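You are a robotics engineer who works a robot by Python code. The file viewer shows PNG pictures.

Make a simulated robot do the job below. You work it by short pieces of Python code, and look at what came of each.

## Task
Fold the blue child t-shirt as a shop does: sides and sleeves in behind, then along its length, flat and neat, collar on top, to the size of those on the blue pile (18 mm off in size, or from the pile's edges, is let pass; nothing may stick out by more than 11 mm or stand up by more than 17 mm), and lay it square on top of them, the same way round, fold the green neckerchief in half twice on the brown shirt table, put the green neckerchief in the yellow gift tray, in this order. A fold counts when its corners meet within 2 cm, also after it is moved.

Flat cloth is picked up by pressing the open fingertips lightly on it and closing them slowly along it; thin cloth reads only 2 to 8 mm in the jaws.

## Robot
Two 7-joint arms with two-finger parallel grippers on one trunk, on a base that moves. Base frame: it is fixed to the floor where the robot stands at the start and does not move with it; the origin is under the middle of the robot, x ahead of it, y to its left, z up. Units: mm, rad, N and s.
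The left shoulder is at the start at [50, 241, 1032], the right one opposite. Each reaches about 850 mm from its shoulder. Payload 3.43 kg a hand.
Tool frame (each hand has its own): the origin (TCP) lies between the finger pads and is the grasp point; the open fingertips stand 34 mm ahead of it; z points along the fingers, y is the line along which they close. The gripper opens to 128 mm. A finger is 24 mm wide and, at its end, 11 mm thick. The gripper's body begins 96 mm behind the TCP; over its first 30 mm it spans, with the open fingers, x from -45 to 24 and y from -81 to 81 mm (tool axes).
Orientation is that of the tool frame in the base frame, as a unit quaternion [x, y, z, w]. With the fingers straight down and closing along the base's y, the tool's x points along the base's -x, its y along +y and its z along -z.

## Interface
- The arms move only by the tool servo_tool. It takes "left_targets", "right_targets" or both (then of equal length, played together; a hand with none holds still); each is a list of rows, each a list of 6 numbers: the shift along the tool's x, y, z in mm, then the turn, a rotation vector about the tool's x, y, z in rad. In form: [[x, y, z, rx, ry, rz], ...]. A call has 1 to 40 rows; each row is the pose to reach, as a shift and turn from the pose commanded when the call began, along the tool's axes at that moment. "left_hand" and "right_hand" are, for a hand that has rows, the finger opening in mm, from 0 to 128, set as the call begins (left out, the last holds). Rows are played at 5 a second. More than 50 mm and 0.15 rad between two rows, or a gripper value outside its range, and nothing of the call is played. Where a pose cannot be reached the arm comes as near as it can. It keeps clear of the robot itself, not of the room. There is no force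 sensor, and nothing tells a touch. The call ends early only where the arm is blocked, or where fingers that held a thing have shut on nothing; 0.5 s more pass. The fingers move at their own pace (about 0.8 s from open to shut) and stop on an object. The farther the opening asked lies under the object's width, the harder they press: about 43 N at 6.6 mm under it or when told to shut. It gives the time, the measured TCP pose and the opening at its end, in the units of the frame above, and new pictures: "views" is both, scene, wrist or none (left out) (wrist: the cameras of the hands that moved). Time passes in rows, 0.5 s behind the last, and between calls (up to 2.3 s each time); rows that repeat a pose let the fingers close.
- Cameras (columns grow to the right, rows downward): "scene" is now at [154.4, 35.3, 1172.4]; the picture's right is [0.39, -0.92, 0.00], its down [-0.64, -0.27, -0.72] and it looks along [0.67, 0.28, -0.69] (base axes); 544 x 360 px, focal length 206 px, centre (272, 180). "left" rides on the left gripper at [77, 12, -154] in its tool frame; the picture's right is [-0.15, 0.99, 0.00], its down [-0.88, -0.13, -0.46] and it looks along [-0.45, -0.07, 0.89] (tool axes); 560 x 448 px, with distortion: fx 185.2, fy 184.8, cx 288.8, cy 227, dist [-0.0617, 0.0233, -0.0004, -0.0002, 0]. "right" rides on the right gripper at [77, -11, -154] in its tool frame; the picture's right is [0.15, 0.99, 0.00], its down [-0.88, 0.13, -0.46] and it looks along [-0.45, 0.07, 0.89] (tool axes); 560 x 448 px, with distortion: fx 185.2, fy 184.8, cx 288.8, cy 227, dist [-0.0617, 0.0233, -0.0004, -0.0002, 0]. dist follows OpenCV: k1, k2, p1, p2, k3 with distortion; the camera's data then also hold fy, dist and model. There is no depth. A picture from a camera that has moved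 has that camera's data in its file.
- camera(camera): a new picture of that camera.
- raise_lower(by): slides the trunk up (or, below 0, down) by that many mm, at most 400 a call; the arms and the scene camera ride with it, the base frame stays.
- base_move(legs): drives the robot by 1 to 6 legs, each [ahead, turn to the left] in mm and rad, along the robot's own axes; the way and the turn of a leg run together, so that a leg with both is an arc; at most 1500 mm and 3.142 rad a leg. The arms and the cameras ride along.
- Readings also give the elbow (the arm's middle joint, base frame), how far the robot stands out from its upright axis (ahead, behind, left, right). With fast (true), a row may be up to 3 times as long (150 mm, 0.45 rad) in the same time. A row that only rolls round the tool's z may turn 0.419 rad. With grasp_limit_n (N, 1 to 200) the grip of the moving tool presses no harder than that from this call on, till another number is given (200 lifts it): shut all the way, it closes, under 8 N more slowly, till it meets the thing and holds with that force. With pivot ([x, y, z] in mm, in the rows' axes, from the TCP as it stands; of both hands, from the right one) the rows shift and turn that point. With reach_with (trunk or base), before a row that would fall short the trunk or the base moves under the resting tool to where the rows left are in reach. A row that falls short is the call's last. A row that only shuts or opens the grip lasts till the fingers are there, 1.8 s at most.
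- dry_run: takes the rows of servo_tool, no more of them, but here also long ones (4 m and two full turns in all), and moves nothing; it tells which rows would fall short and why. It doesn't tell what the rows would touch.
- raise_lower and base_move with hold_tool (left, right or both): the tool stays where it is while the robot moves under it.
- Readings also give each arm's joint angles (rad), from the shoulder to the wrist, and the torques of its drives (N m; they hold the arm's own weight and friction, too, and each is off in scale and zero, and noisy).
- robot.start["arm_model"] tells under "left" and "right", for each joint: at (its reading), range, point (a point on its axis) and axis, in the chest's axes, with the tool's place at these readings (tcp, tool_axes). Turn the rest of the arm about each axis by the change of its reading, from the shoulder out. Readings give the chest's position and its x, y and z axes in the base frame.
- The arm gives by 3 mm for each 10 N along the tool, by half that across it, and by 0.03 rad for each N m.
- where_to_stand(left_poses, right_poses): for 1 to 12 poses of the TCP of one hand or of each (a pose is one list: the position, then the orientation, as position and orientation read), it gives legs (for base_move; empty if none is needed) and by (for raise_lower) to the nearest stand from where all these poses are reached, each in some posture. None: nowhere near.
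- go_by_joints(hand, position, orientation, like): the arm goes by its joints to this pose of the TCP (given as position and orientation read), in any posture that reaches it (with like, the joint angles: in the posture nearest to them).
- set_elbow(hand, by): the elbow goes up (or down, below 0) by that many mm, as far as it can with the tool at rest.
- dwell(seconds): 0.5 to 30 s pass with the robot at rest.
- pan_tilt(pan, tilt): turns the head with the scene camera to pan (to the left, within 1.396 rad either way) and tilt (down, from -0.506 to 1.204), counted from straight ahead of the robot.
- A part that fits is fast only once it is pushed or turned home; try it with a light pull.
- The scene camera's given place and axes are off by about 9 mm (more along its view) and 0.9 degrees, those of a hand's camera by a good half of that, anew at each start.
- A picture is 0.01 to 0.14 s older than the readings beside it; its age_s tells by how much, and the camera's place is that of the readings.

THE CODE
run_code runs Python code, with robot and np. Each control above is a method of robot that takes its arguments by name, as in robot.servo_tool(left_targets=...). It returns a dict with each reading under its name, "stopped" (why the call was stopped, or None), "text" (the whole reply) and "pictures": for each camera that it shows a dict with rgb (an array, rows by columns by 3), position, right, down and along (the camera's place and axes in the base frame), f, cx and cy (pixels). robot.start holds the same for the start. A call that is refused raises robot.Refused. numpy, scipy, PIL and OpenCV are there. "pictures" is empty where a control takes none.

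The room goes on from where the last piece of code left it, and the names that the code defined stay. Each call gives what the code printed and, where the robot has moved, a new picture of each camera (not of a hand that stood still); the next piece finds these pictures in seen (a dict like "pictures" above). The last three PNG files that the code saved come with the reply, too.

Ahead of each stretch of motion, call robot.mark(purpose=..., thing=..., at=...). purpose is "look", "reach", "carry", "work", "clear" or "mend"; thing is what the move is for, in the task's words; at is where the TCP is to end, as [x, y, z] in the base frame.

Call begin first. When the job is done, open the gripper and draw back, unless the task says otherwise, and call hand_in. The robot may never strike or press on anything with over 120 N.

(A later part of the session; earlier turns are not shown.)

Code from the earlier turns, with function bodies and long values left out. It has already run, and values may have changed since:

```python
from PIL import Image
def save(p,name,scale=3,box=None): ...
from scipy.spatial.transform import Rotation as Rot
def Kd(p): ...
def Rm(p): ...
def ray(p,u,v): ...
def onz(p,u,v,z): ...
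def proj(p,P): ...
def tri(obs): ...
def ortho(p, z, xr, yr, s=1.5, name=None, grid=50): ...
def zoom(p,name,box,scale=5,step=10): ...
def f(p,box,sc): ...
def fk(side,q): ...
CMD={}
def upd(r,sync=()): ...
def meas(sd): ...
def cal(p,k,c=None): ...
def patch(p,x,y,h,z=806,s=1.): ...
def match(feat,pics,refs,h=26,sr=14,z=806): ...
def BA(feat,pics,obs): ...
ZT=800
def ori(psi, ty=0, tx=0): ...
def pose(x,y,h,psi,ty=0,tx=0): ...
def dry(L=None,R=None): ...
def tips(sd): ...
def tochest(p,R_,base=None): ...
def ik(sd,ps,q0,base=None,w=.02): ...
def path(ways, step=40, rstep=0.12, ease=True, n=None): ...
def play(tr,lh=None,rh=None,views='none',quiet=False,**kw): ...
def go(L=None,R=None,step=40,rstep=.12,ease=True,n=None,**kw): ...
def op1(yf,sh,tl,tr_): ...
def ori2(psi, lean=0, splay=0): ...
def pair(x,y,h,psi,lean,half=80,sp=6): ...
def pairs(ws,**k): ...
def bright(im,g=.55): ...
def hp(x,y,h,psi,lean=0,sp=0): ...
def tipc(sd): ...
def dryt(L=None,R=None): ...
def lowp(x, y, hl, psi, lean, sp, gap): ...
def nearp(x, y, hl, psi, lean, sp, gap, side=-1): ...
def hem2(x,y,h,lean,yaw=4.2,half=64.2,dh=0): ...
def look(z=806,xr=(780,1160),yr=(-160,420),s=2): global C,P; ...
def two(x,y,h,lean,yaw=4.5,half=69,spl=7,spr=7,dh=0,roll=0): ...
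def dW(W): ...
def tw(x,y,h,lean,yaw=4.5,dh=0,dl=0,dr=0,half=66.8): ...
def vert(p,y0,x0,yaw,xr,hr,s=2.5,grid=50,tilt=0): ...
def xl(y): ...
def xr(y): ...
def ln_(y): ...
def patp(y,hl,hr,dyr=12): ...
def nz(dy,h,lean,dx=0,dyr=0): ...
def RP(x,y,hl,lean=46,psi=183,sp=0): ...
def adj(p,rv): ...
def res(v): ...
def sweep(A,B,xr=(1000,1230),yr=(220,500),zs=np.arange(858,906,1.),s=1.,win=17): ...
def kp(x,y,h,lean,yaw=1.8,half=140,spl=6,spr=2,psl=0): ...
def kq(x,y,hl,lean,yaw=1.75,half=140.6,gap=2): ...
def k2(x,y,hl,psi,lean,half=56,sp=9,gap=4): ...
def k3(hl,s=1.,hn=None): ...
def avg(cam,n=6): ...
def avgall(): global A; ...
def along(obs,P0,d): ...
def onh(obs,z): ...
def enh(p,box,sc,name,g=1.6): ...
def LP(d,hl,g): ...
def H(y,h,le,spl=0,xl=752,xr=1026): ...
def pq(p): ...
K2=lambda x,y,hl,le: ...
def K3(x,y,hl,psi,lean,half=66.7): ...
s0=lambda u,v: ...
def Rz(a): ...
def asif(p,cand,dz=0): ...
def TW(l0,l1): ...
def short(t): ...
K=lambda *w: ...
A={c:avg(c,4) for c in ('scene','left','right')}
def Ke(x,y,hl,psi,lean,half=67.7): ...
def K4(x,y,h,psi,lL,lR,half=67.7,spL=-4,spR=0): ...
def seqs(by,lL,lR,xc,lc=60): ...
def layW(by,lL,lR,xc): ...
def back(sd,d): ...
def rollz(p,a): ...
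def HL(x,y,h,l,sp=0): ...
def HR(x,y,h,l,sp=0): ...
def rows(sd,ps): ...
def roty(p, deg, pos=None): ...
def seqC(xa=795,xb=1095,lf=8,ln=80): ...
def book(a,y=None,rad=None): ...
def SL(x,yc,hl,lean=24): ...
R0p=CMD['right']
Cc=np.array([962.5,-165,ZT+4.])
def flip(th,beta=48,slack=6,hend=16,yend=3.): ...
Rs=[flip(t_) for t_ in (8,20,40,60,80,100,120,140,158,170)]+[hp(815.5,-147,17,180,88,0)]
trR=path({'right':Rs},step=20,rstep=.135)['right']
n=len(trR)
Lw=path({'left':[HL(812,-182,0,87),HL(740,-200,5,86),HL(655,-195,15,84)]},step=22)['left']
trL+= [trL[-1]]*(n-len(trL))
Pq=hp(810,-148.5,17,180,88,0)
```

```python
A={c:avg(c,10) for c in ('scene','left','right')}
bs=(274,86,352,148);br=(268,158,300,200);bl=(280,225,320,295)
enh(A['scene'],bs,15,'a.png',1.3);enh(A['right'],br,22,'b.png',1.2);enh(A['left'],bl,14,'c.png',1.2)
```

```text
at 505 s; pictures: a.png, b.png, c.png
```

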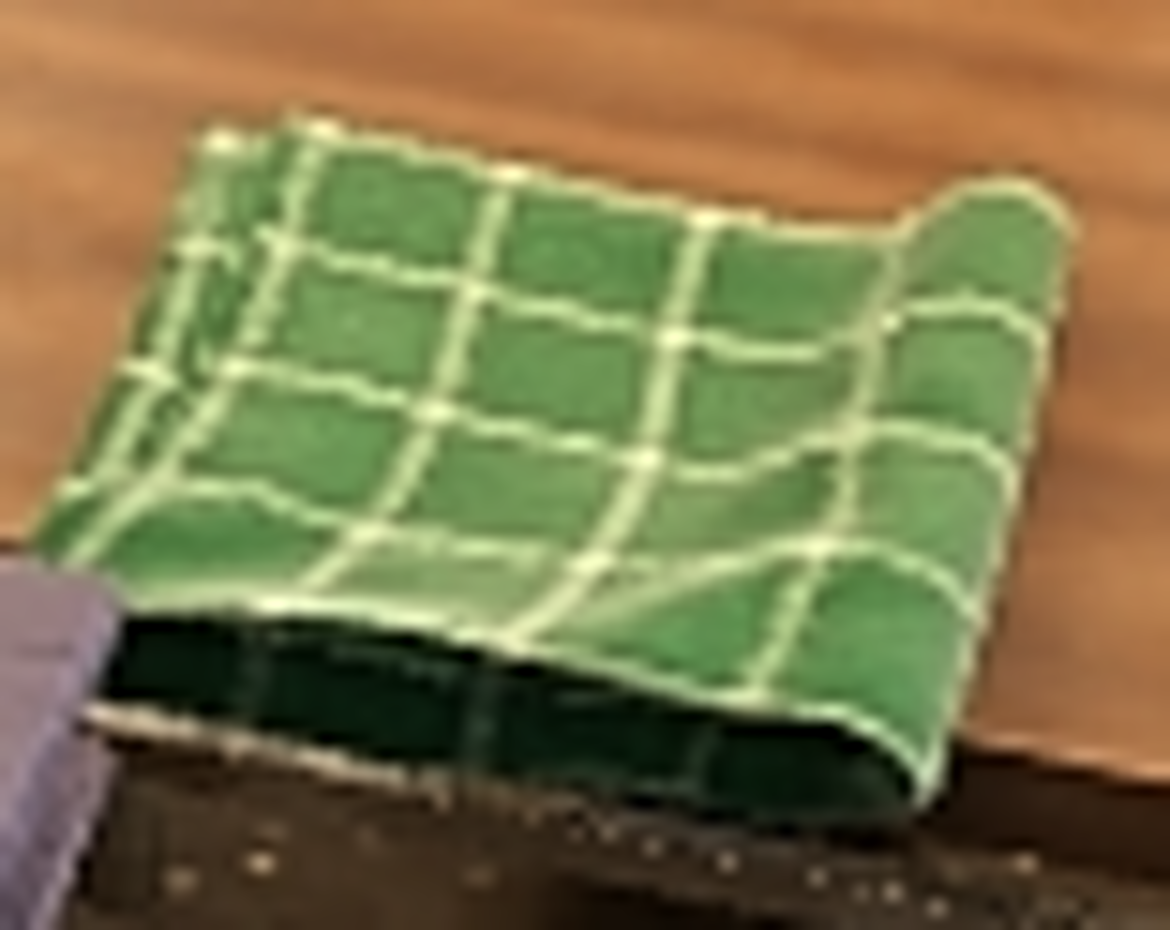

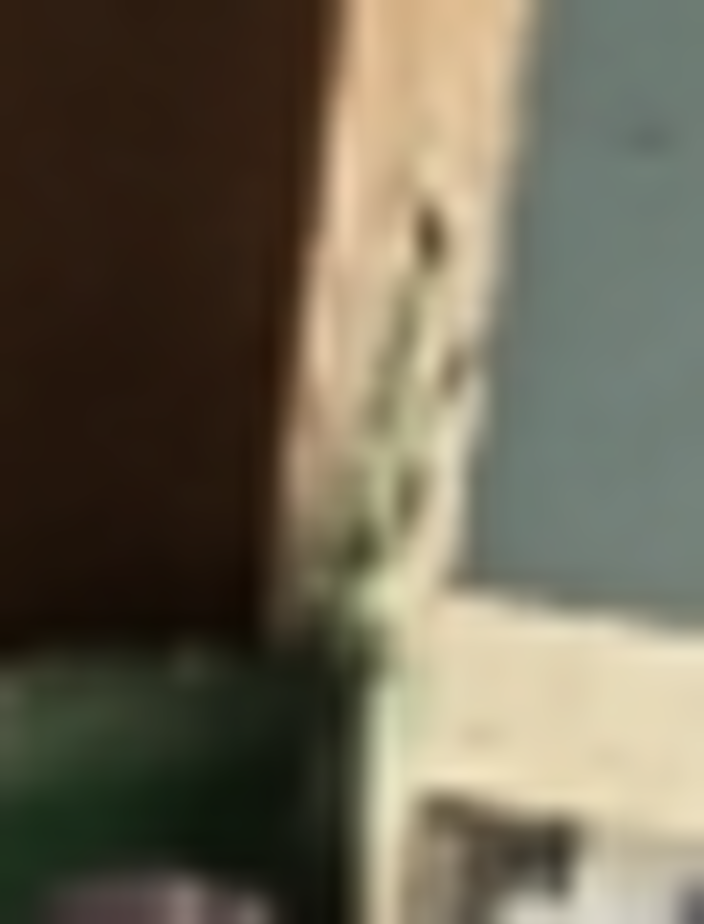

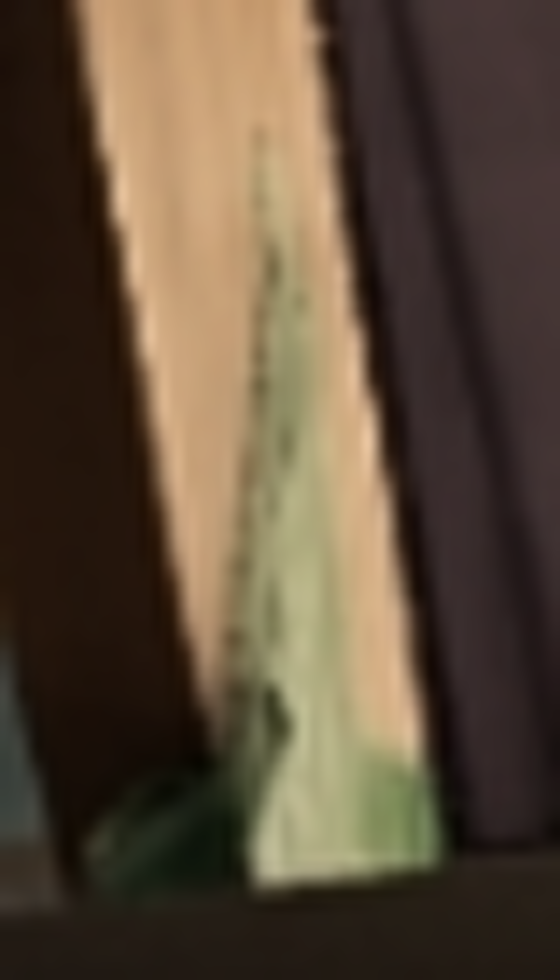

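```python
Rb=CMD['right']
def rr(a,x,y,h): return roty(Rb,a,(x,y,h))
Rs=[rr(25,850,-193,16),rr(80,925,-193,12),rr(140,950,-190,8),HR(947,-186,5,88)]
Ls=[HL(665,-195,13,84),HL(700,-194,8,85),HL(765,-190,2,86),HL(810,-186,-2,87)]
tr=path({'left':Ls,'right':Rs},step=45,rstep=.26)
t=short(dryt(tr['left']+[HL(810,-146,2,87),HL(810,-60,200,50),HL(810,25,155,50)],tr['right']+[HR(947,-146,4,88),HR(947,-60,200,50),HR(947,25,155,50)]));print(t,len(tr['left']))
if t=='OK':
    robot.mark(purpose='reach',thing='green neckerchief',at=[810,-180,802])
    r=play(tr,lh=44,rh=52,fast=True)
    avgall()
    save(A['left'],'a.png',6,(230,140,370,300));save(A['right'],'b.png',6,(220,130,360,290));enh(A['scene'],bs,15,'c.png',1.0)
```

```text
OK 14
left t 508.3 tips [ 810.4 -185.2   -2.2] err [ 0.6  0.8 -0.2] rot 0.006 gap 44.1 q [1.166, 0.613, -2.002, 2.147, -0.572, -1.703, 0.339] tq [13.5, -0.03, 3.57, 1.86]
right t 508.3 tips [ 947.2 -185.6    4.1] err [ 0.2  0.4 -0.8] rot 0.005 gap 52.3 q [0.735, 0.291, -1.532, 1.927, -0.787, -1.59, -0.072] tq [7.9, -1.12, 5.84, 4.44]
at 508 s; pictures: scene, right, left, a.png, b.png, c.png
```

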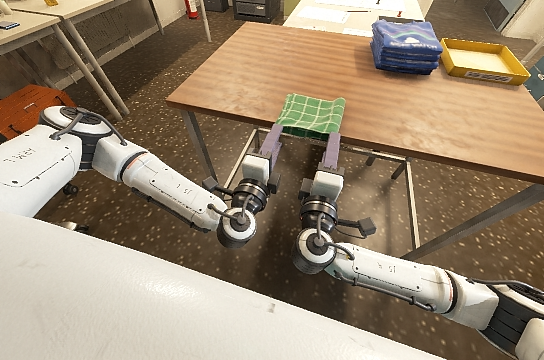

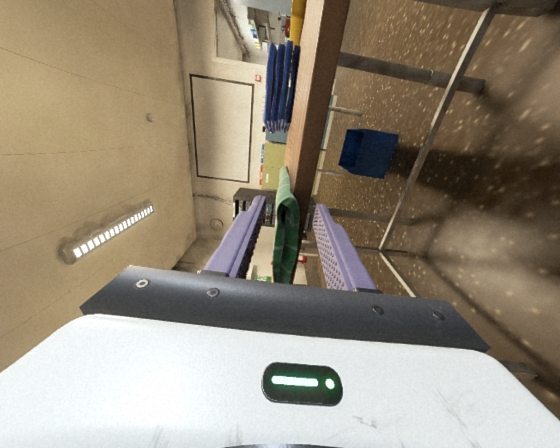

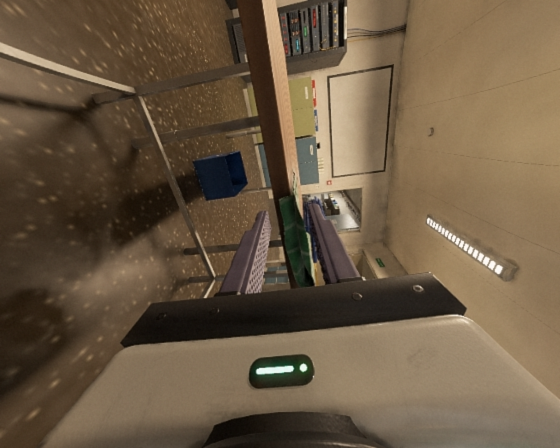

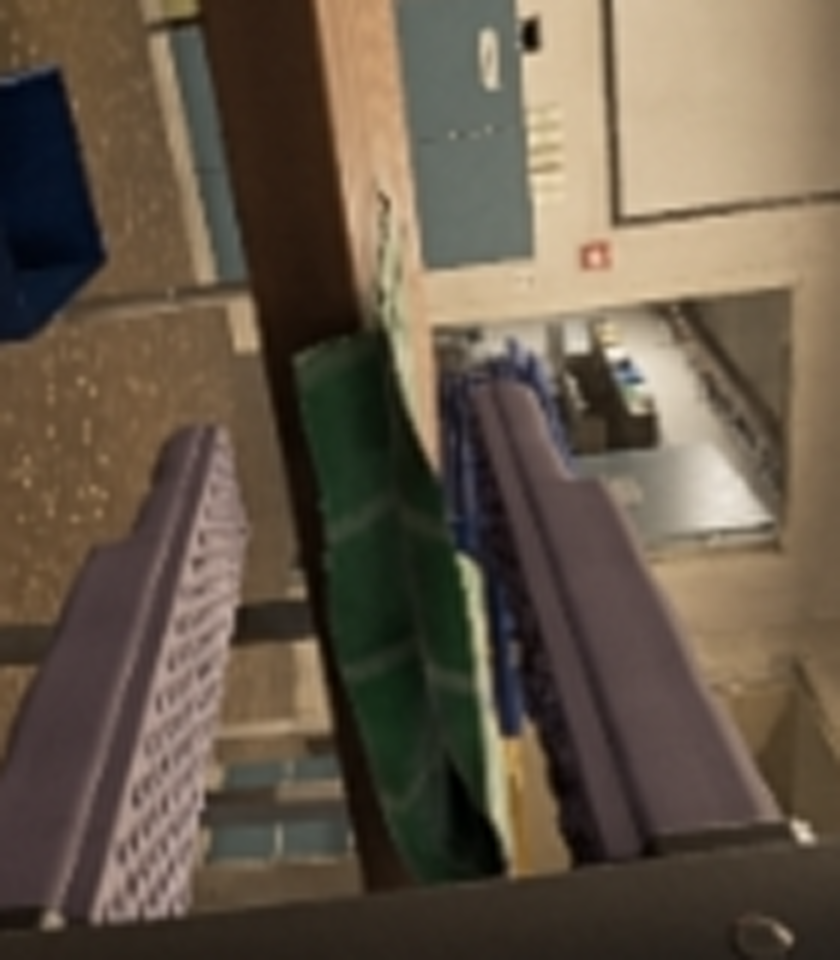

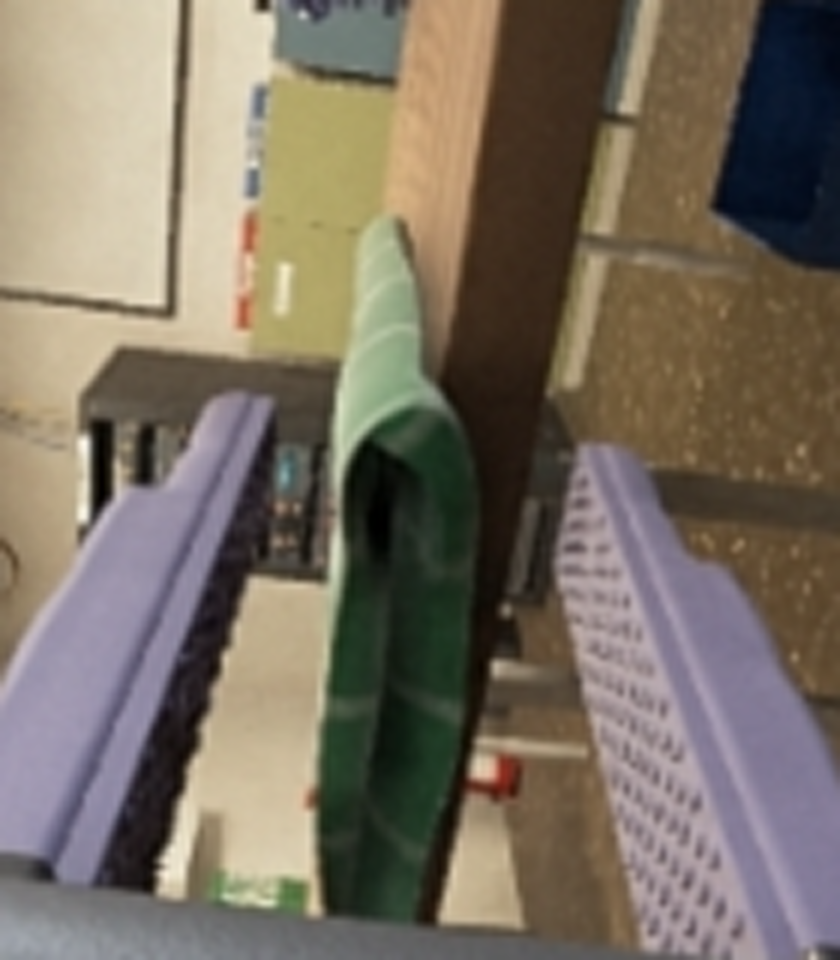

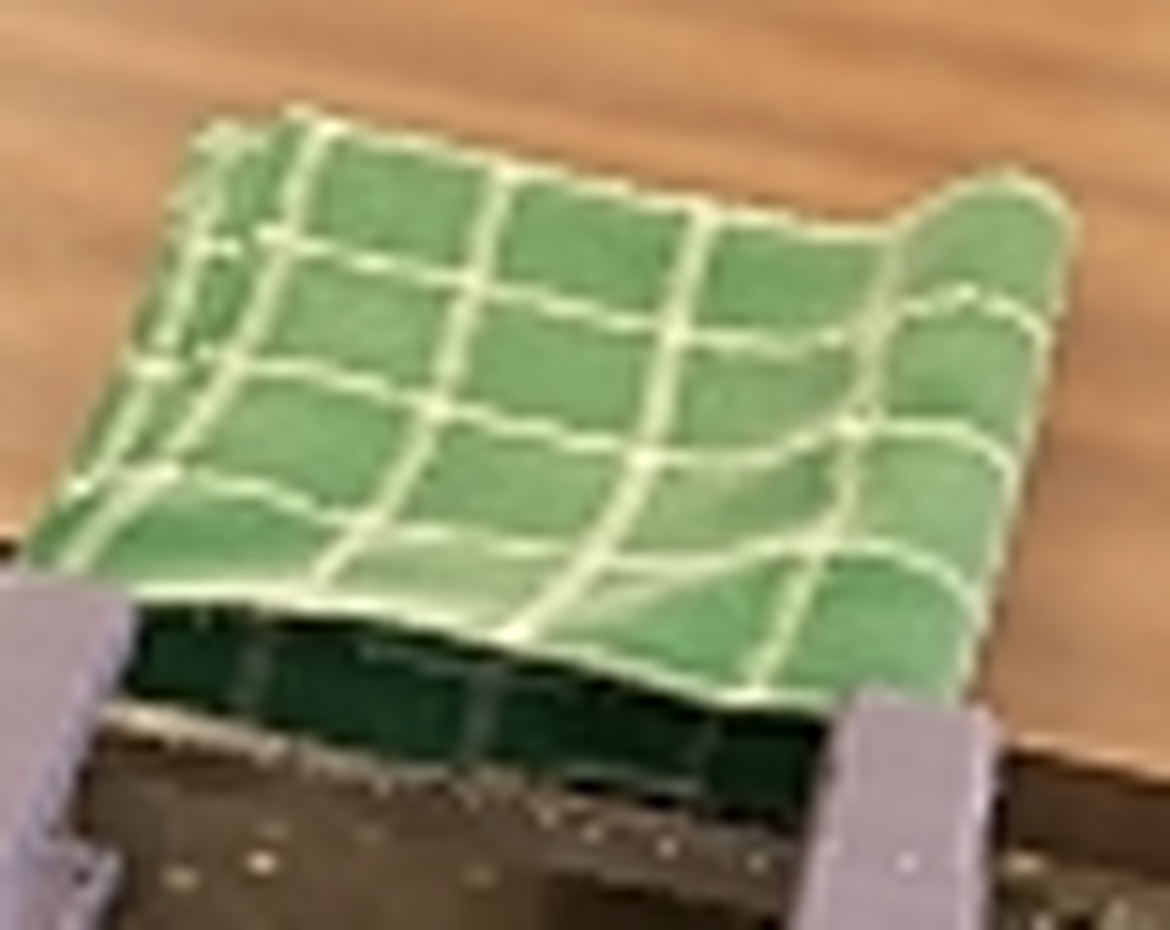

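```python
fl=f(A['left'],(230,140),6);fr=f(A['right'],(220,130),6);fs=f(A['scene'],bs,15)
for nm,o in (('bot s3',[fl(327,537),fr(425,857)]),('bot s2',[fl(345,675),fr(462,718)]),('bot s1',[fl(388,812),fr(470,570)]),('top s3',[fl(452,537),fr(322,845)]),('top s2',[fl(478,690),fr(325,708)]),('top s3 sc',[fl(452,537),fs(305,600)]),('top s2 sc',[fl(478,690),fr(325,708),fs(510,640)]),('bot s2 sc',[fl(345,675),fr(462,718),fs(475,775)])):
    X,e=tri(o);print(nm,(X-[0,0,ZT]).round(1),e)
def ony(pt,y):
    o,r_=ray(*pt);return (o+r_*(y-o[1])/r_[1]-[0,0,ZT]).round(1)
print('bot tip',ony(fl(296,355),-160),'top tip',ony(fl(385,335),-160),'C',ony(fr(420,408),-160),ony(fr(345,480),-160),ony(fr(478,500),-160))
```

```text
bot s3 [ 838.3 -159.7  -13.3] [array([ 0.2, -0. ]), array([0.2, 0. ])]
bot s2 [ 877.6 -155.5  -15.9] [array([-0.1,  0. ]), array([-0.1, -0. ])]
bot s1 [ 917.7 -159.   -10.8] [array([-0.1,  0. ]), array([-0.1, -0. ])]
top s3 [ 840.7 -161.3   12.9] [array([-0.3,  0. ]), array([-0.3, -0. ])]
top s2 [ 880.8 -161.9   15.6] [array([ 0.3, -0. ]), array([0.3, 0. ])]
top s3 sc [ 845.6 -155.4   12. ] [array([-0.8,  1.3]), array([-0.4, -0.7])]
top s2 sc [ 881.7 -161.7   15.6] [array([0.3, 0.4]), array([ 0.3, -0.6]), array([-0.5, -0. ])]
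bot s2 sc [ 879.  -156.9  -16.4] [array([-0.3,  1.4]), array([ 0.5, -0.2]), array([-0.6, -0.8])]
bot tip [ 796.5 -160.   -13.4] top tip [ 794.6 -160.     5. ] C [ 952.2 -160.     4.9] [ 935.2 -160.    17.7] [ 934.3 -160.    -9.7]
at 508 s; pictures: none, as the robot has not moved
```

```python
robot.mark(purpose='reach',thing='green neckerchief',at=[809,-179,803])
ys=(-178,-164,-152,-145.5)
r=play({'left':[HL(809,y,-1,87) for y in ys],'right':[HR(943,y,5,88) for y in ys]},quiet=True)
LM=HL(809,-145.5,2,87);RM=HR(943,-145.5,5,88)
r=play({'left':[LM]*8,'right':[RM]*8},lh=0,rh=0,grasp_limit_n=20)
avgall()
save(A['left'],'a.png',6,(230,140,370,300));save(A['right'],'b.png',6,(220,130,360,290));enh(A['scene'],bs,15,'c.png',1.0)
```

```text
left t 511.6 tips [ 809.1 -145.5    1.5] err [ 0.2 -0.  -0.5] rot 0.006 gap 12.1 q [1.213, 0.614, -1.963, 2.053, -0.506, -1.587, 0.363] tq [15.22, -0.49, 3.91, 1.47]
right t 511.6 tips [ 943.3 -144.8    3.5] err [ 0.3  0.7 -1.4] rot 0.005 gap 16.4 q [0.775, 0.271, -1.48, 1.815, -0.733, -1.491, -0.049] tq [9.08, -1.61, 6.2, 4.18]
at 512 s; pictures: scene, right, left, a.png, b.png, c.png
```

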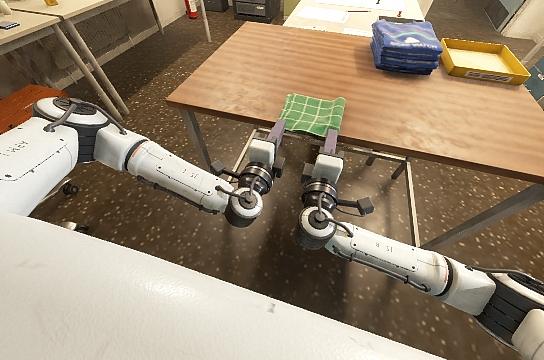

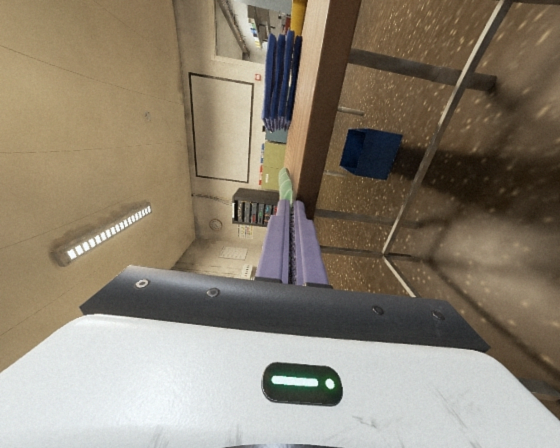

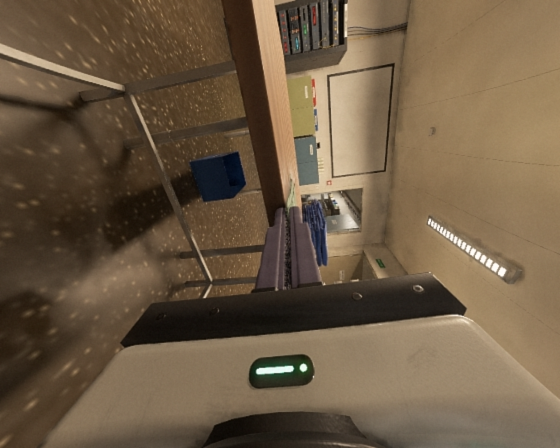

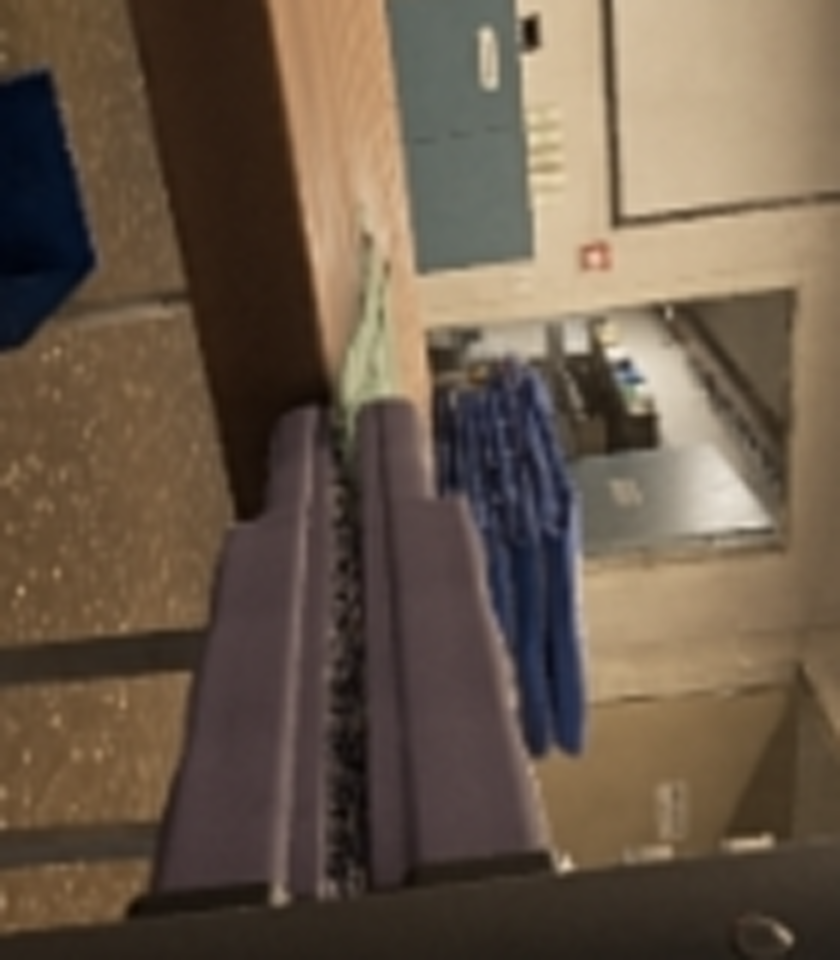

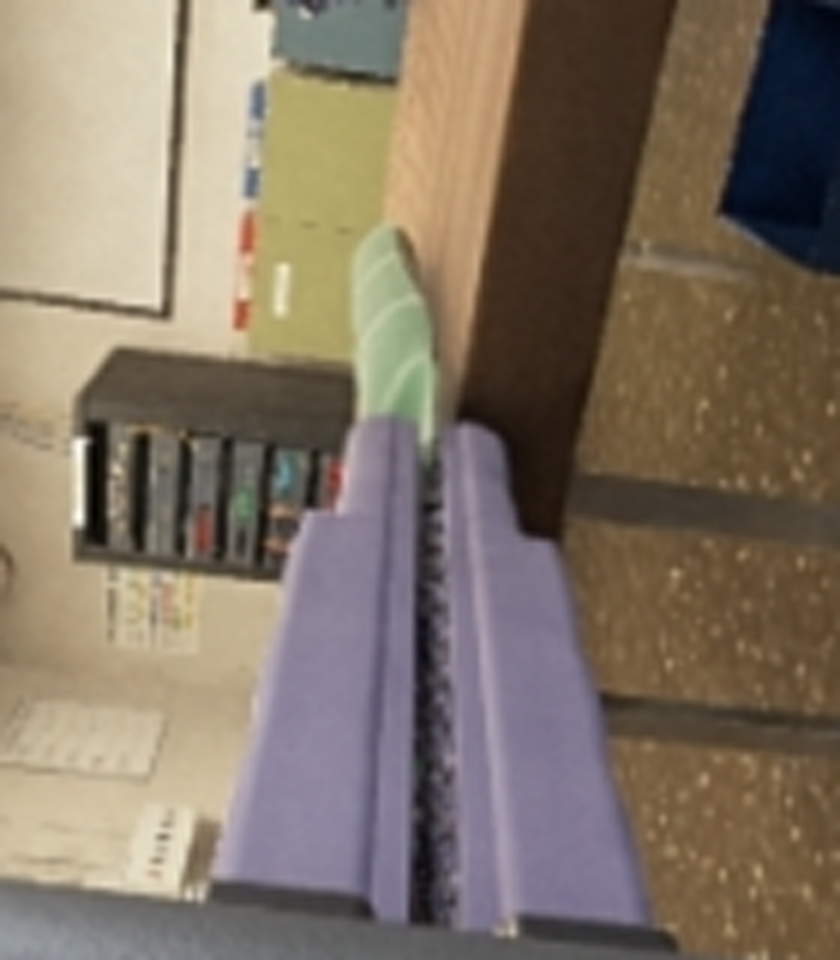

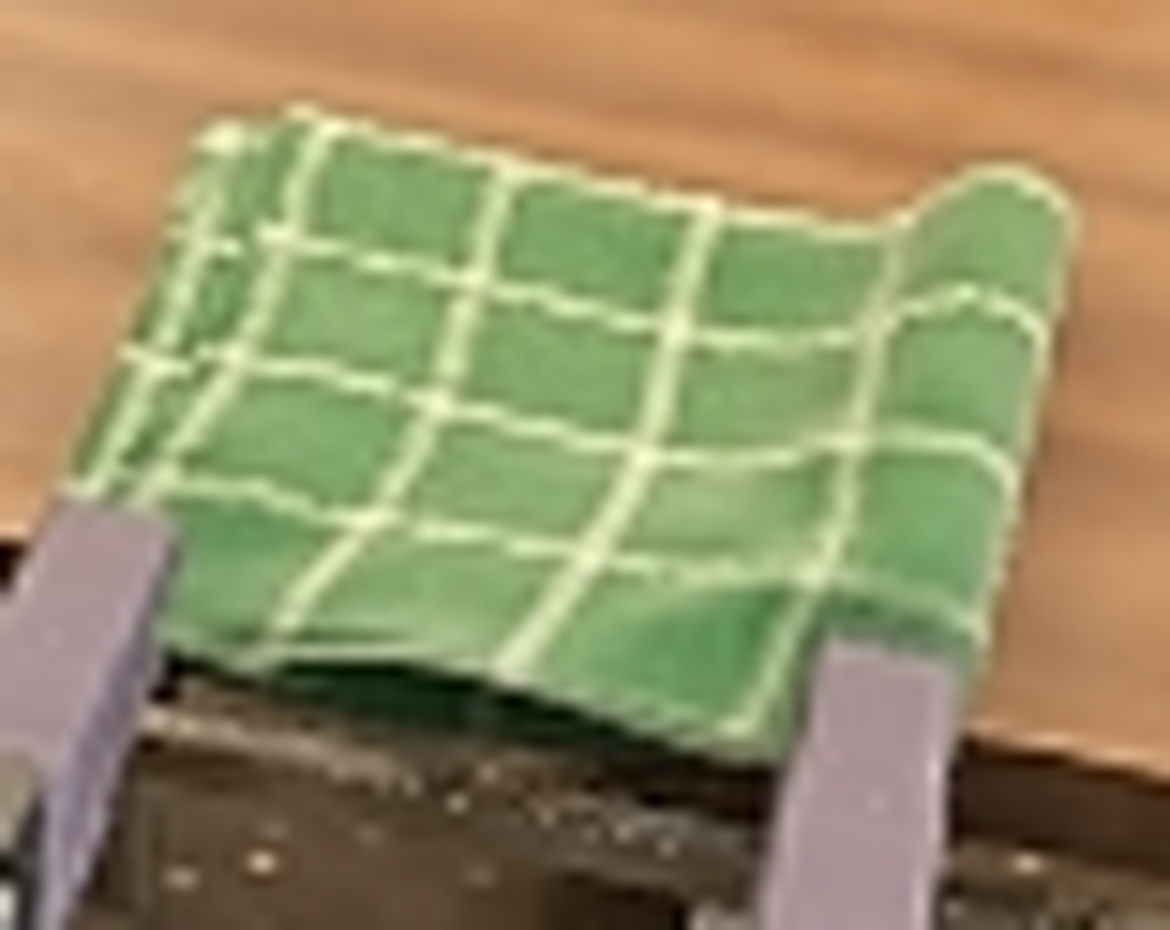

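```python
W=[(-144,50,80),(-100,150,62),(-20,205,50)]
Ls=[HL(808.5,*w) for w in W];Rs=[HR(944,*w) for w in W]
tr=path({'left':Ls,'right':Rs},step=26,rstep=.12)
tr={'left':[LM]+tr['left'],'right':[RM]+tr['right']}
t=short(dryt(tr['left'],tr['right']));print(t,len(tr['left']))
if t=='OK':
    robot.mark(purpose='carry',thing='green neckerchief',at=[float(v) for v in Ls[-1][0]])
    r=play(tr)
    avgall()
    save(A['scene'],'a.png',8,(270,0,400,110));save(A['left'],'b.png',8,(200,165,330,290));save(A['right'],'c.png',8,(260,160,390,290))
```

```text
OK 13
left t 515.6 tips [809.2 -20.4 205. ] err [ 0.6 -0.5 -0.1] rot 0.005 gap 3.1 q [1.791, 0.483, -1.422, 1.485, 1.005, -1.358, -0.55] tq [20.3, -1.25, 4.37, -0.8]
right t 515.6 tips [944.9 -19.2 203.7] err [ 0.7  0.7 -1.4] rot 0.005 gap 2.7 q [1.417, -0.058, -0.782, 1.239, 0.335, -1.676, -0.812] tq [13.46, 0.13, 5.06, 2.93]
at 518 s; pictures: scene, right, left, a.png, b.png, c.png
```

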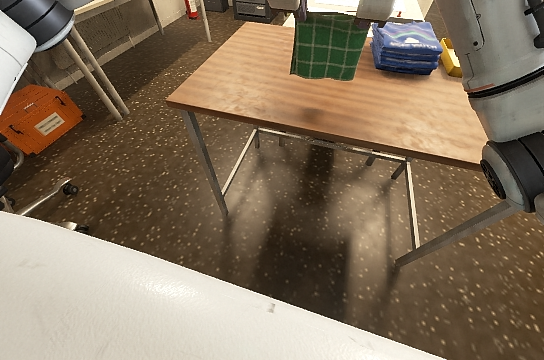

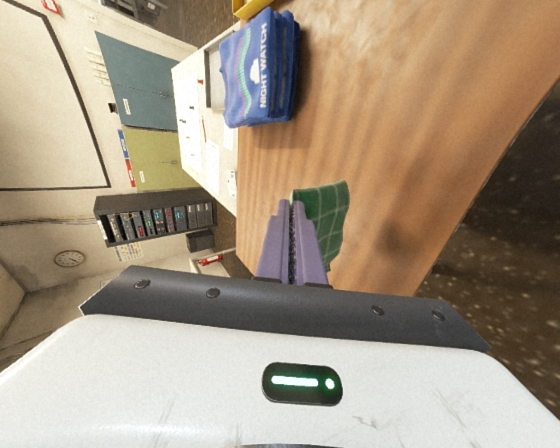

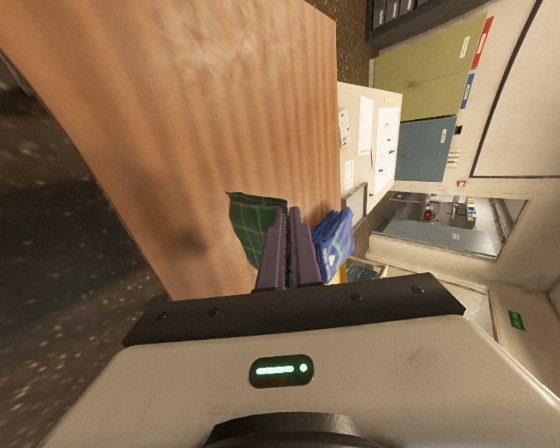

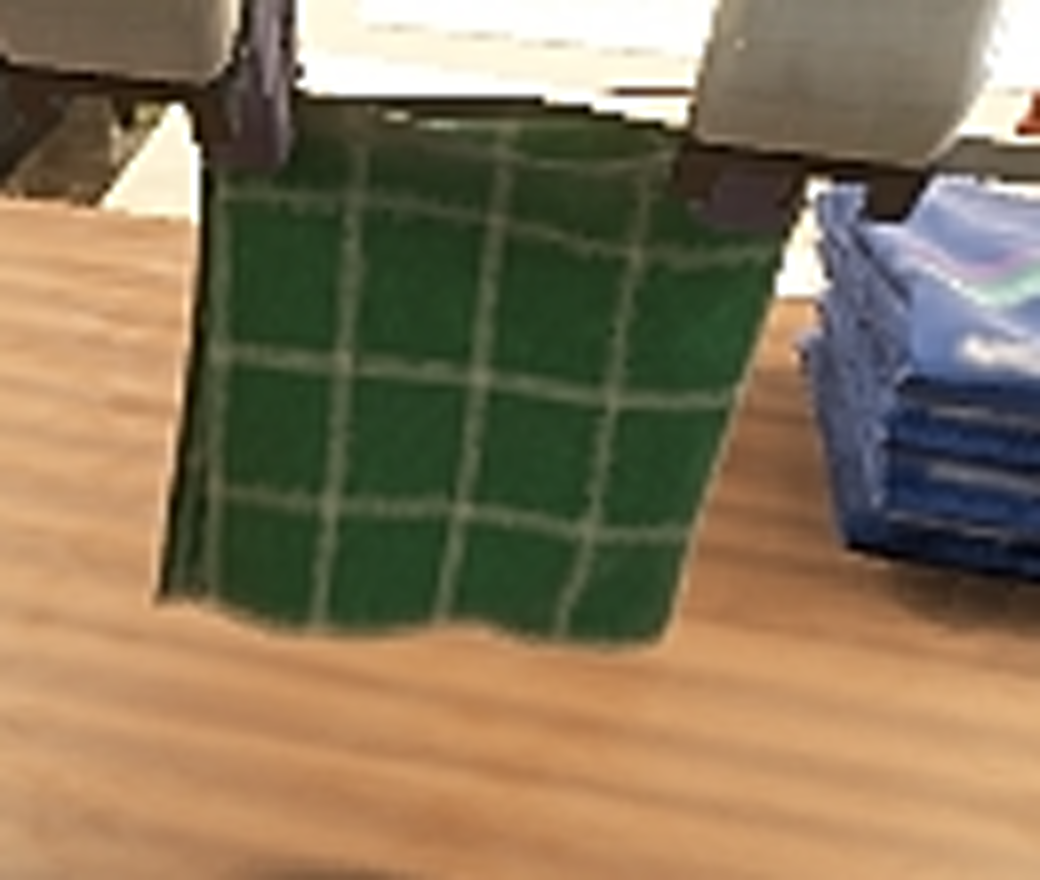

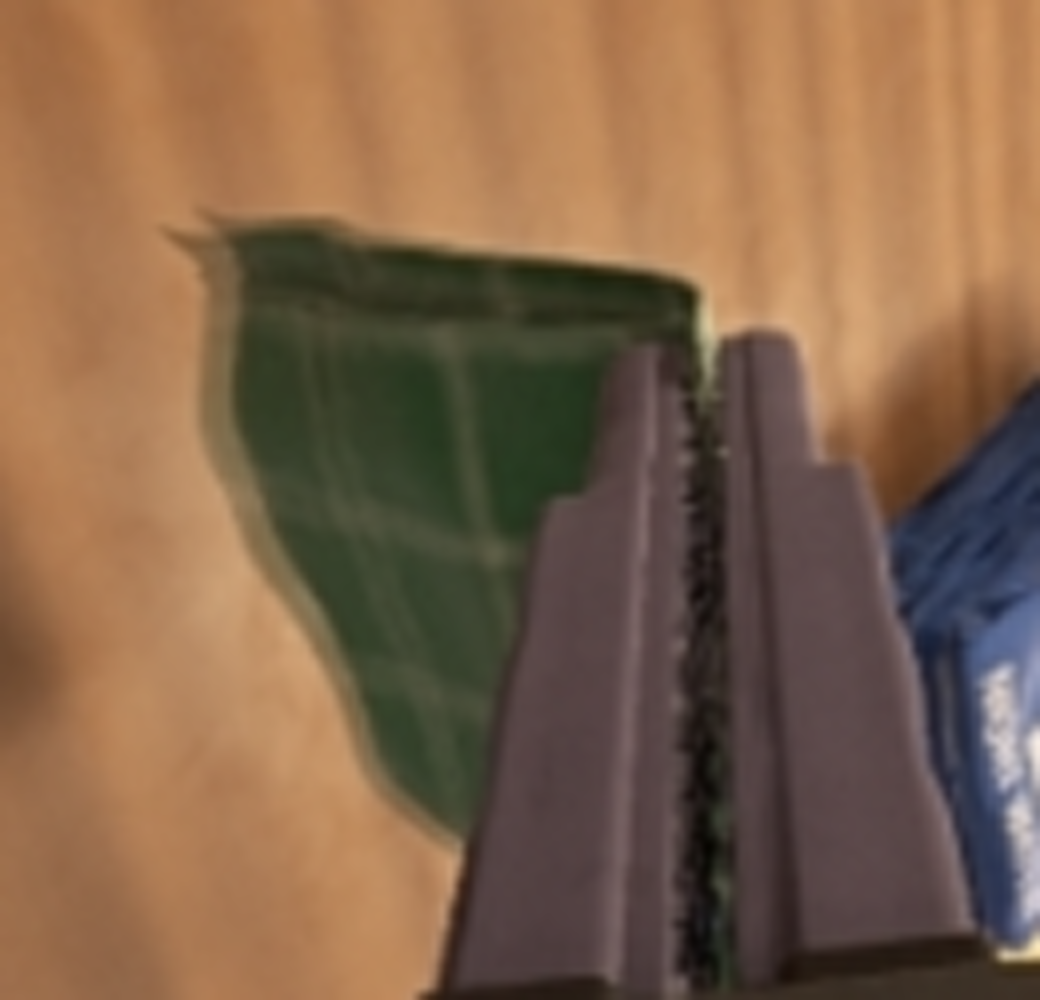

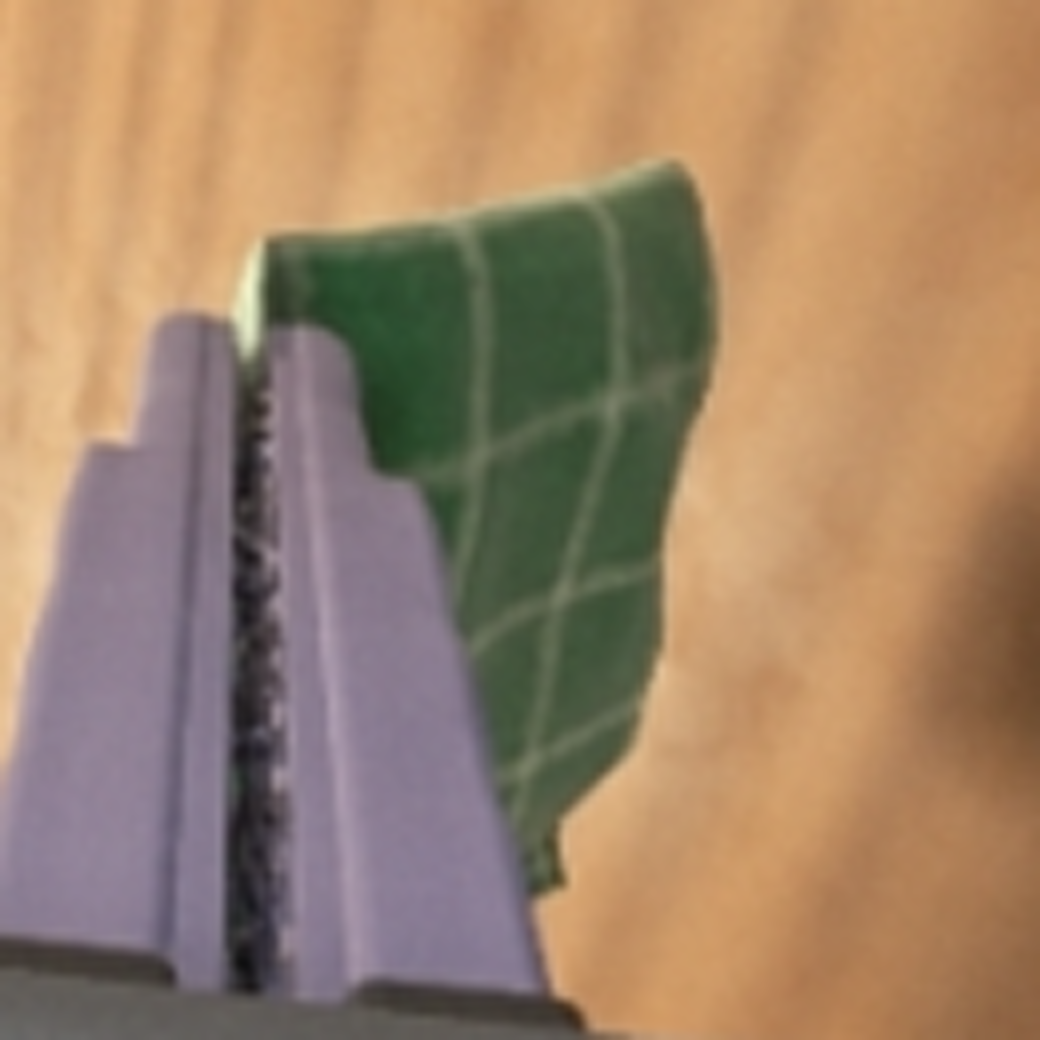

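```python
A={c:avg(c,8) for c in ('scene','left','right')}
bs=(280,45,330,90);bl=(212,175,272,235);br=(305,235,350,285)
enh(A['scene'],bs,20,'a.png',0.8);enh(A['left'],bl,16,'b.png',0.8);enh(A['right'],br,18,'c.png',0.9)
```

```text
at 518 s; pictures: a.png, b.png, c.png
```

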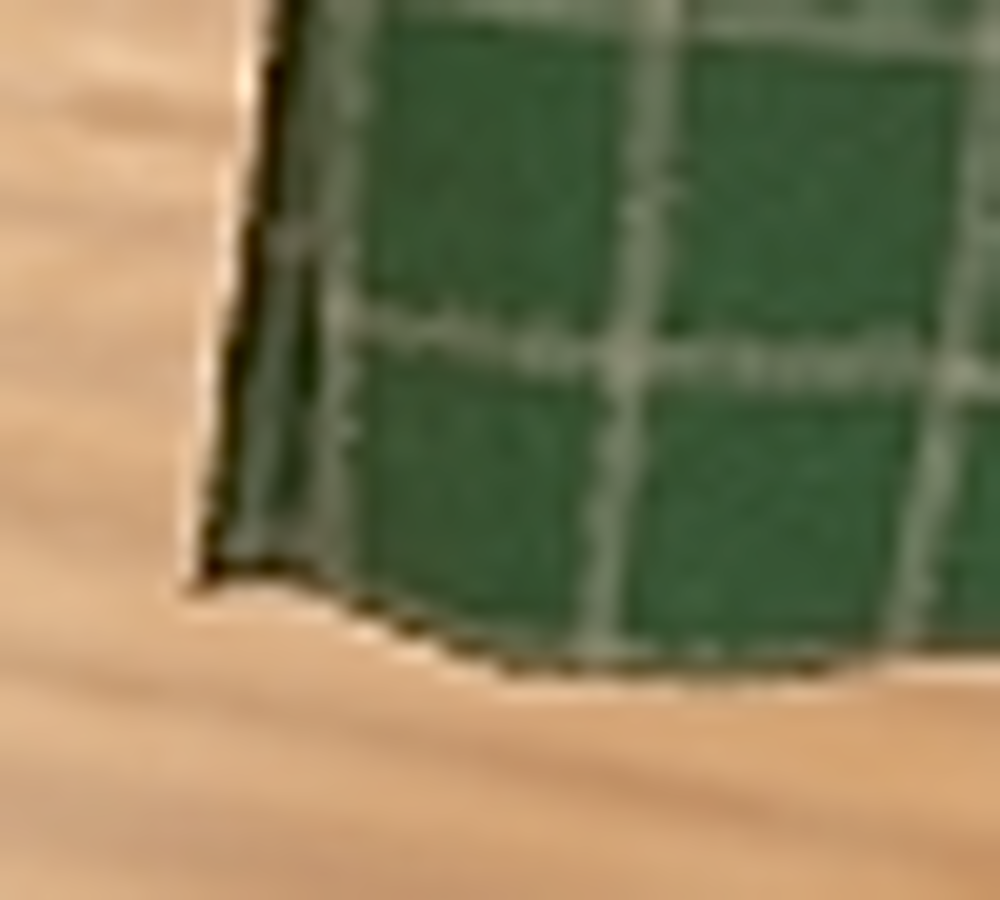

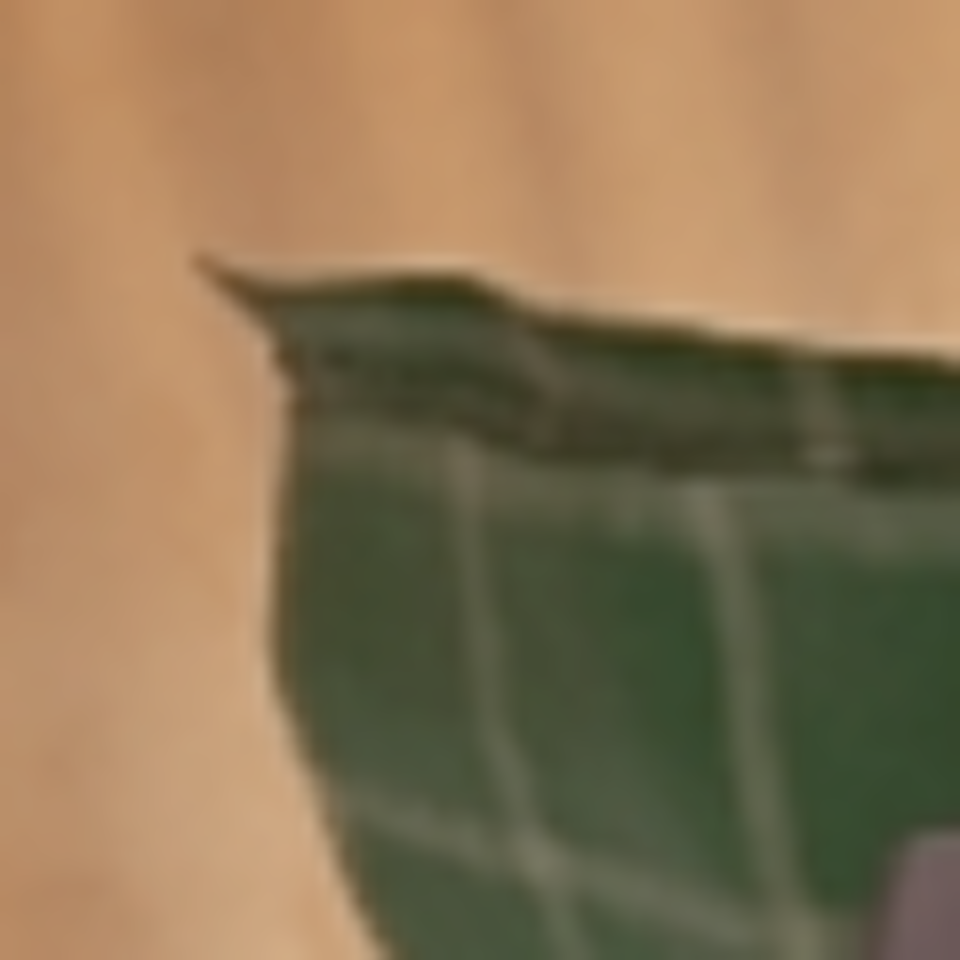

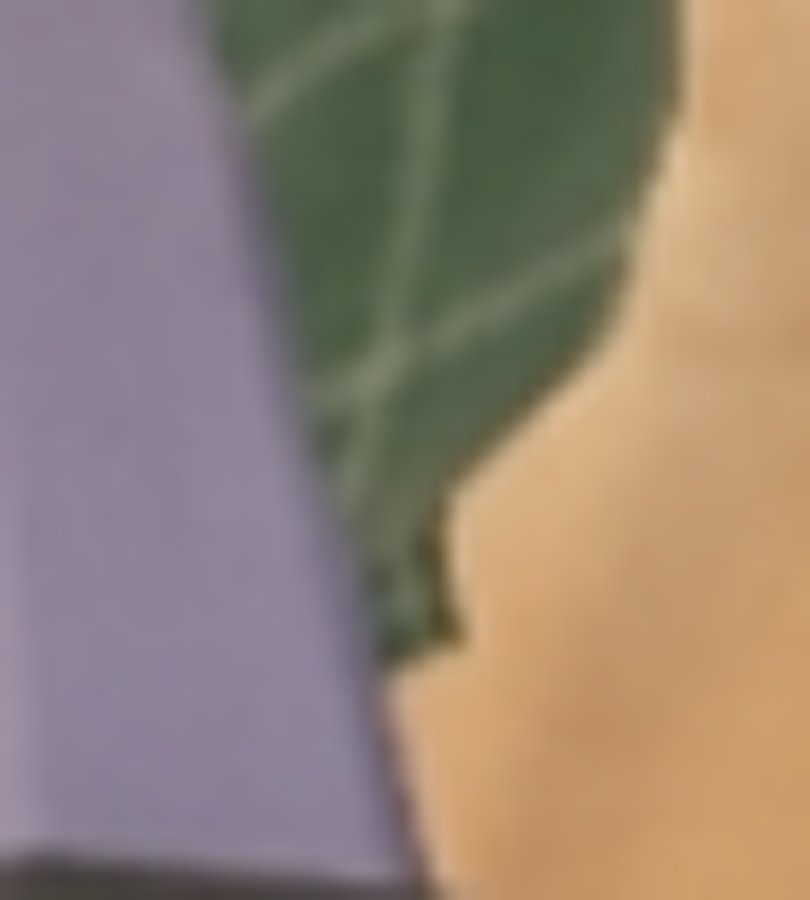

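```python
W=[(12,180,50),(25,155,50),(2,138,54),(-45,114,60),(-95,72,70),(-130,33,80),(-144,15,86),(-148,6,87)]
Ls=[HL(808,*w) for w in W];Rs=[HR(944.5,*w) for w in W]
tr=path({'left':Ls,'right':Rs},step=18,rstep=.1)
t=short(dryt(tr['left'],tr['right']));print(t,len(tr['left']))
if t=='OK':
    robot.mark(purpose='work',thing='green neckerchief',at=[float(v) for v in Ls[-1][0]])
    r=play({k:v[:-6] for k,v in tr.items()},views='none')
    A1_={c:avg(c,1) for c in ('scene','left','right')}
    r=play({k:v[-6:] for k,v in tr.items()})
    A={c:avg(c,8) for c in ('scene','left','right')}
    Image.fromarray(ortho(A['scene'],ZT+5,(760,1000),(-200,40),4,None,20)).save('a.png')
    bs=(274,86,352,148);enh(A['scene'],bs,15,'b.png',1.3)
    enh(A1_['left'],(230,140,340,240),10,'c.png',1.2)
```

```text
OK 19
left t 520.7 tips [808.4 -95.5  71.8] err [ 0.4 -0.4 -0.1] rot 0.006 gap 3.1 q [1.438, 0.677, -1.656, 2.079, 0.164, -1.393, 0.044] tq [17.49, 0.45, 4.62, 0.06]
right t 520.7 tips [944.7 -94.8  69.8] err [ 0.2  0.4 -2. ] rot 0.005 gap 2.7 q [0.929, 0.185, -1.124, 1.843, -0.183, -1.55, -0.447] tq [11.34, -1.11, 7.32, 2.92]
left t 522.4 tips [ 808.8 -148.1    5.9] err [ 0.7 -0.1 -0.2] rot 0.006 gap 3.1 q [1.168, 0.635, -1.911, 2.068, -0.538, -1.569, 0.323] tq [15.62, 0.34, 3.98, 1.42]
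right t 522.4 tips [ 944.9 -147.7    4. ] err [ 0.4  0.3 -2. ] rot 0.002 gap 2.7 q [0.705, 0.271, -1.405, 1.836, -0.759, -1.452, -0.108] tq [8.77, -1.46, 6.58, 4.14]
at 522 s; pictures: scene, right, left, a.png, b.png, c.png
```

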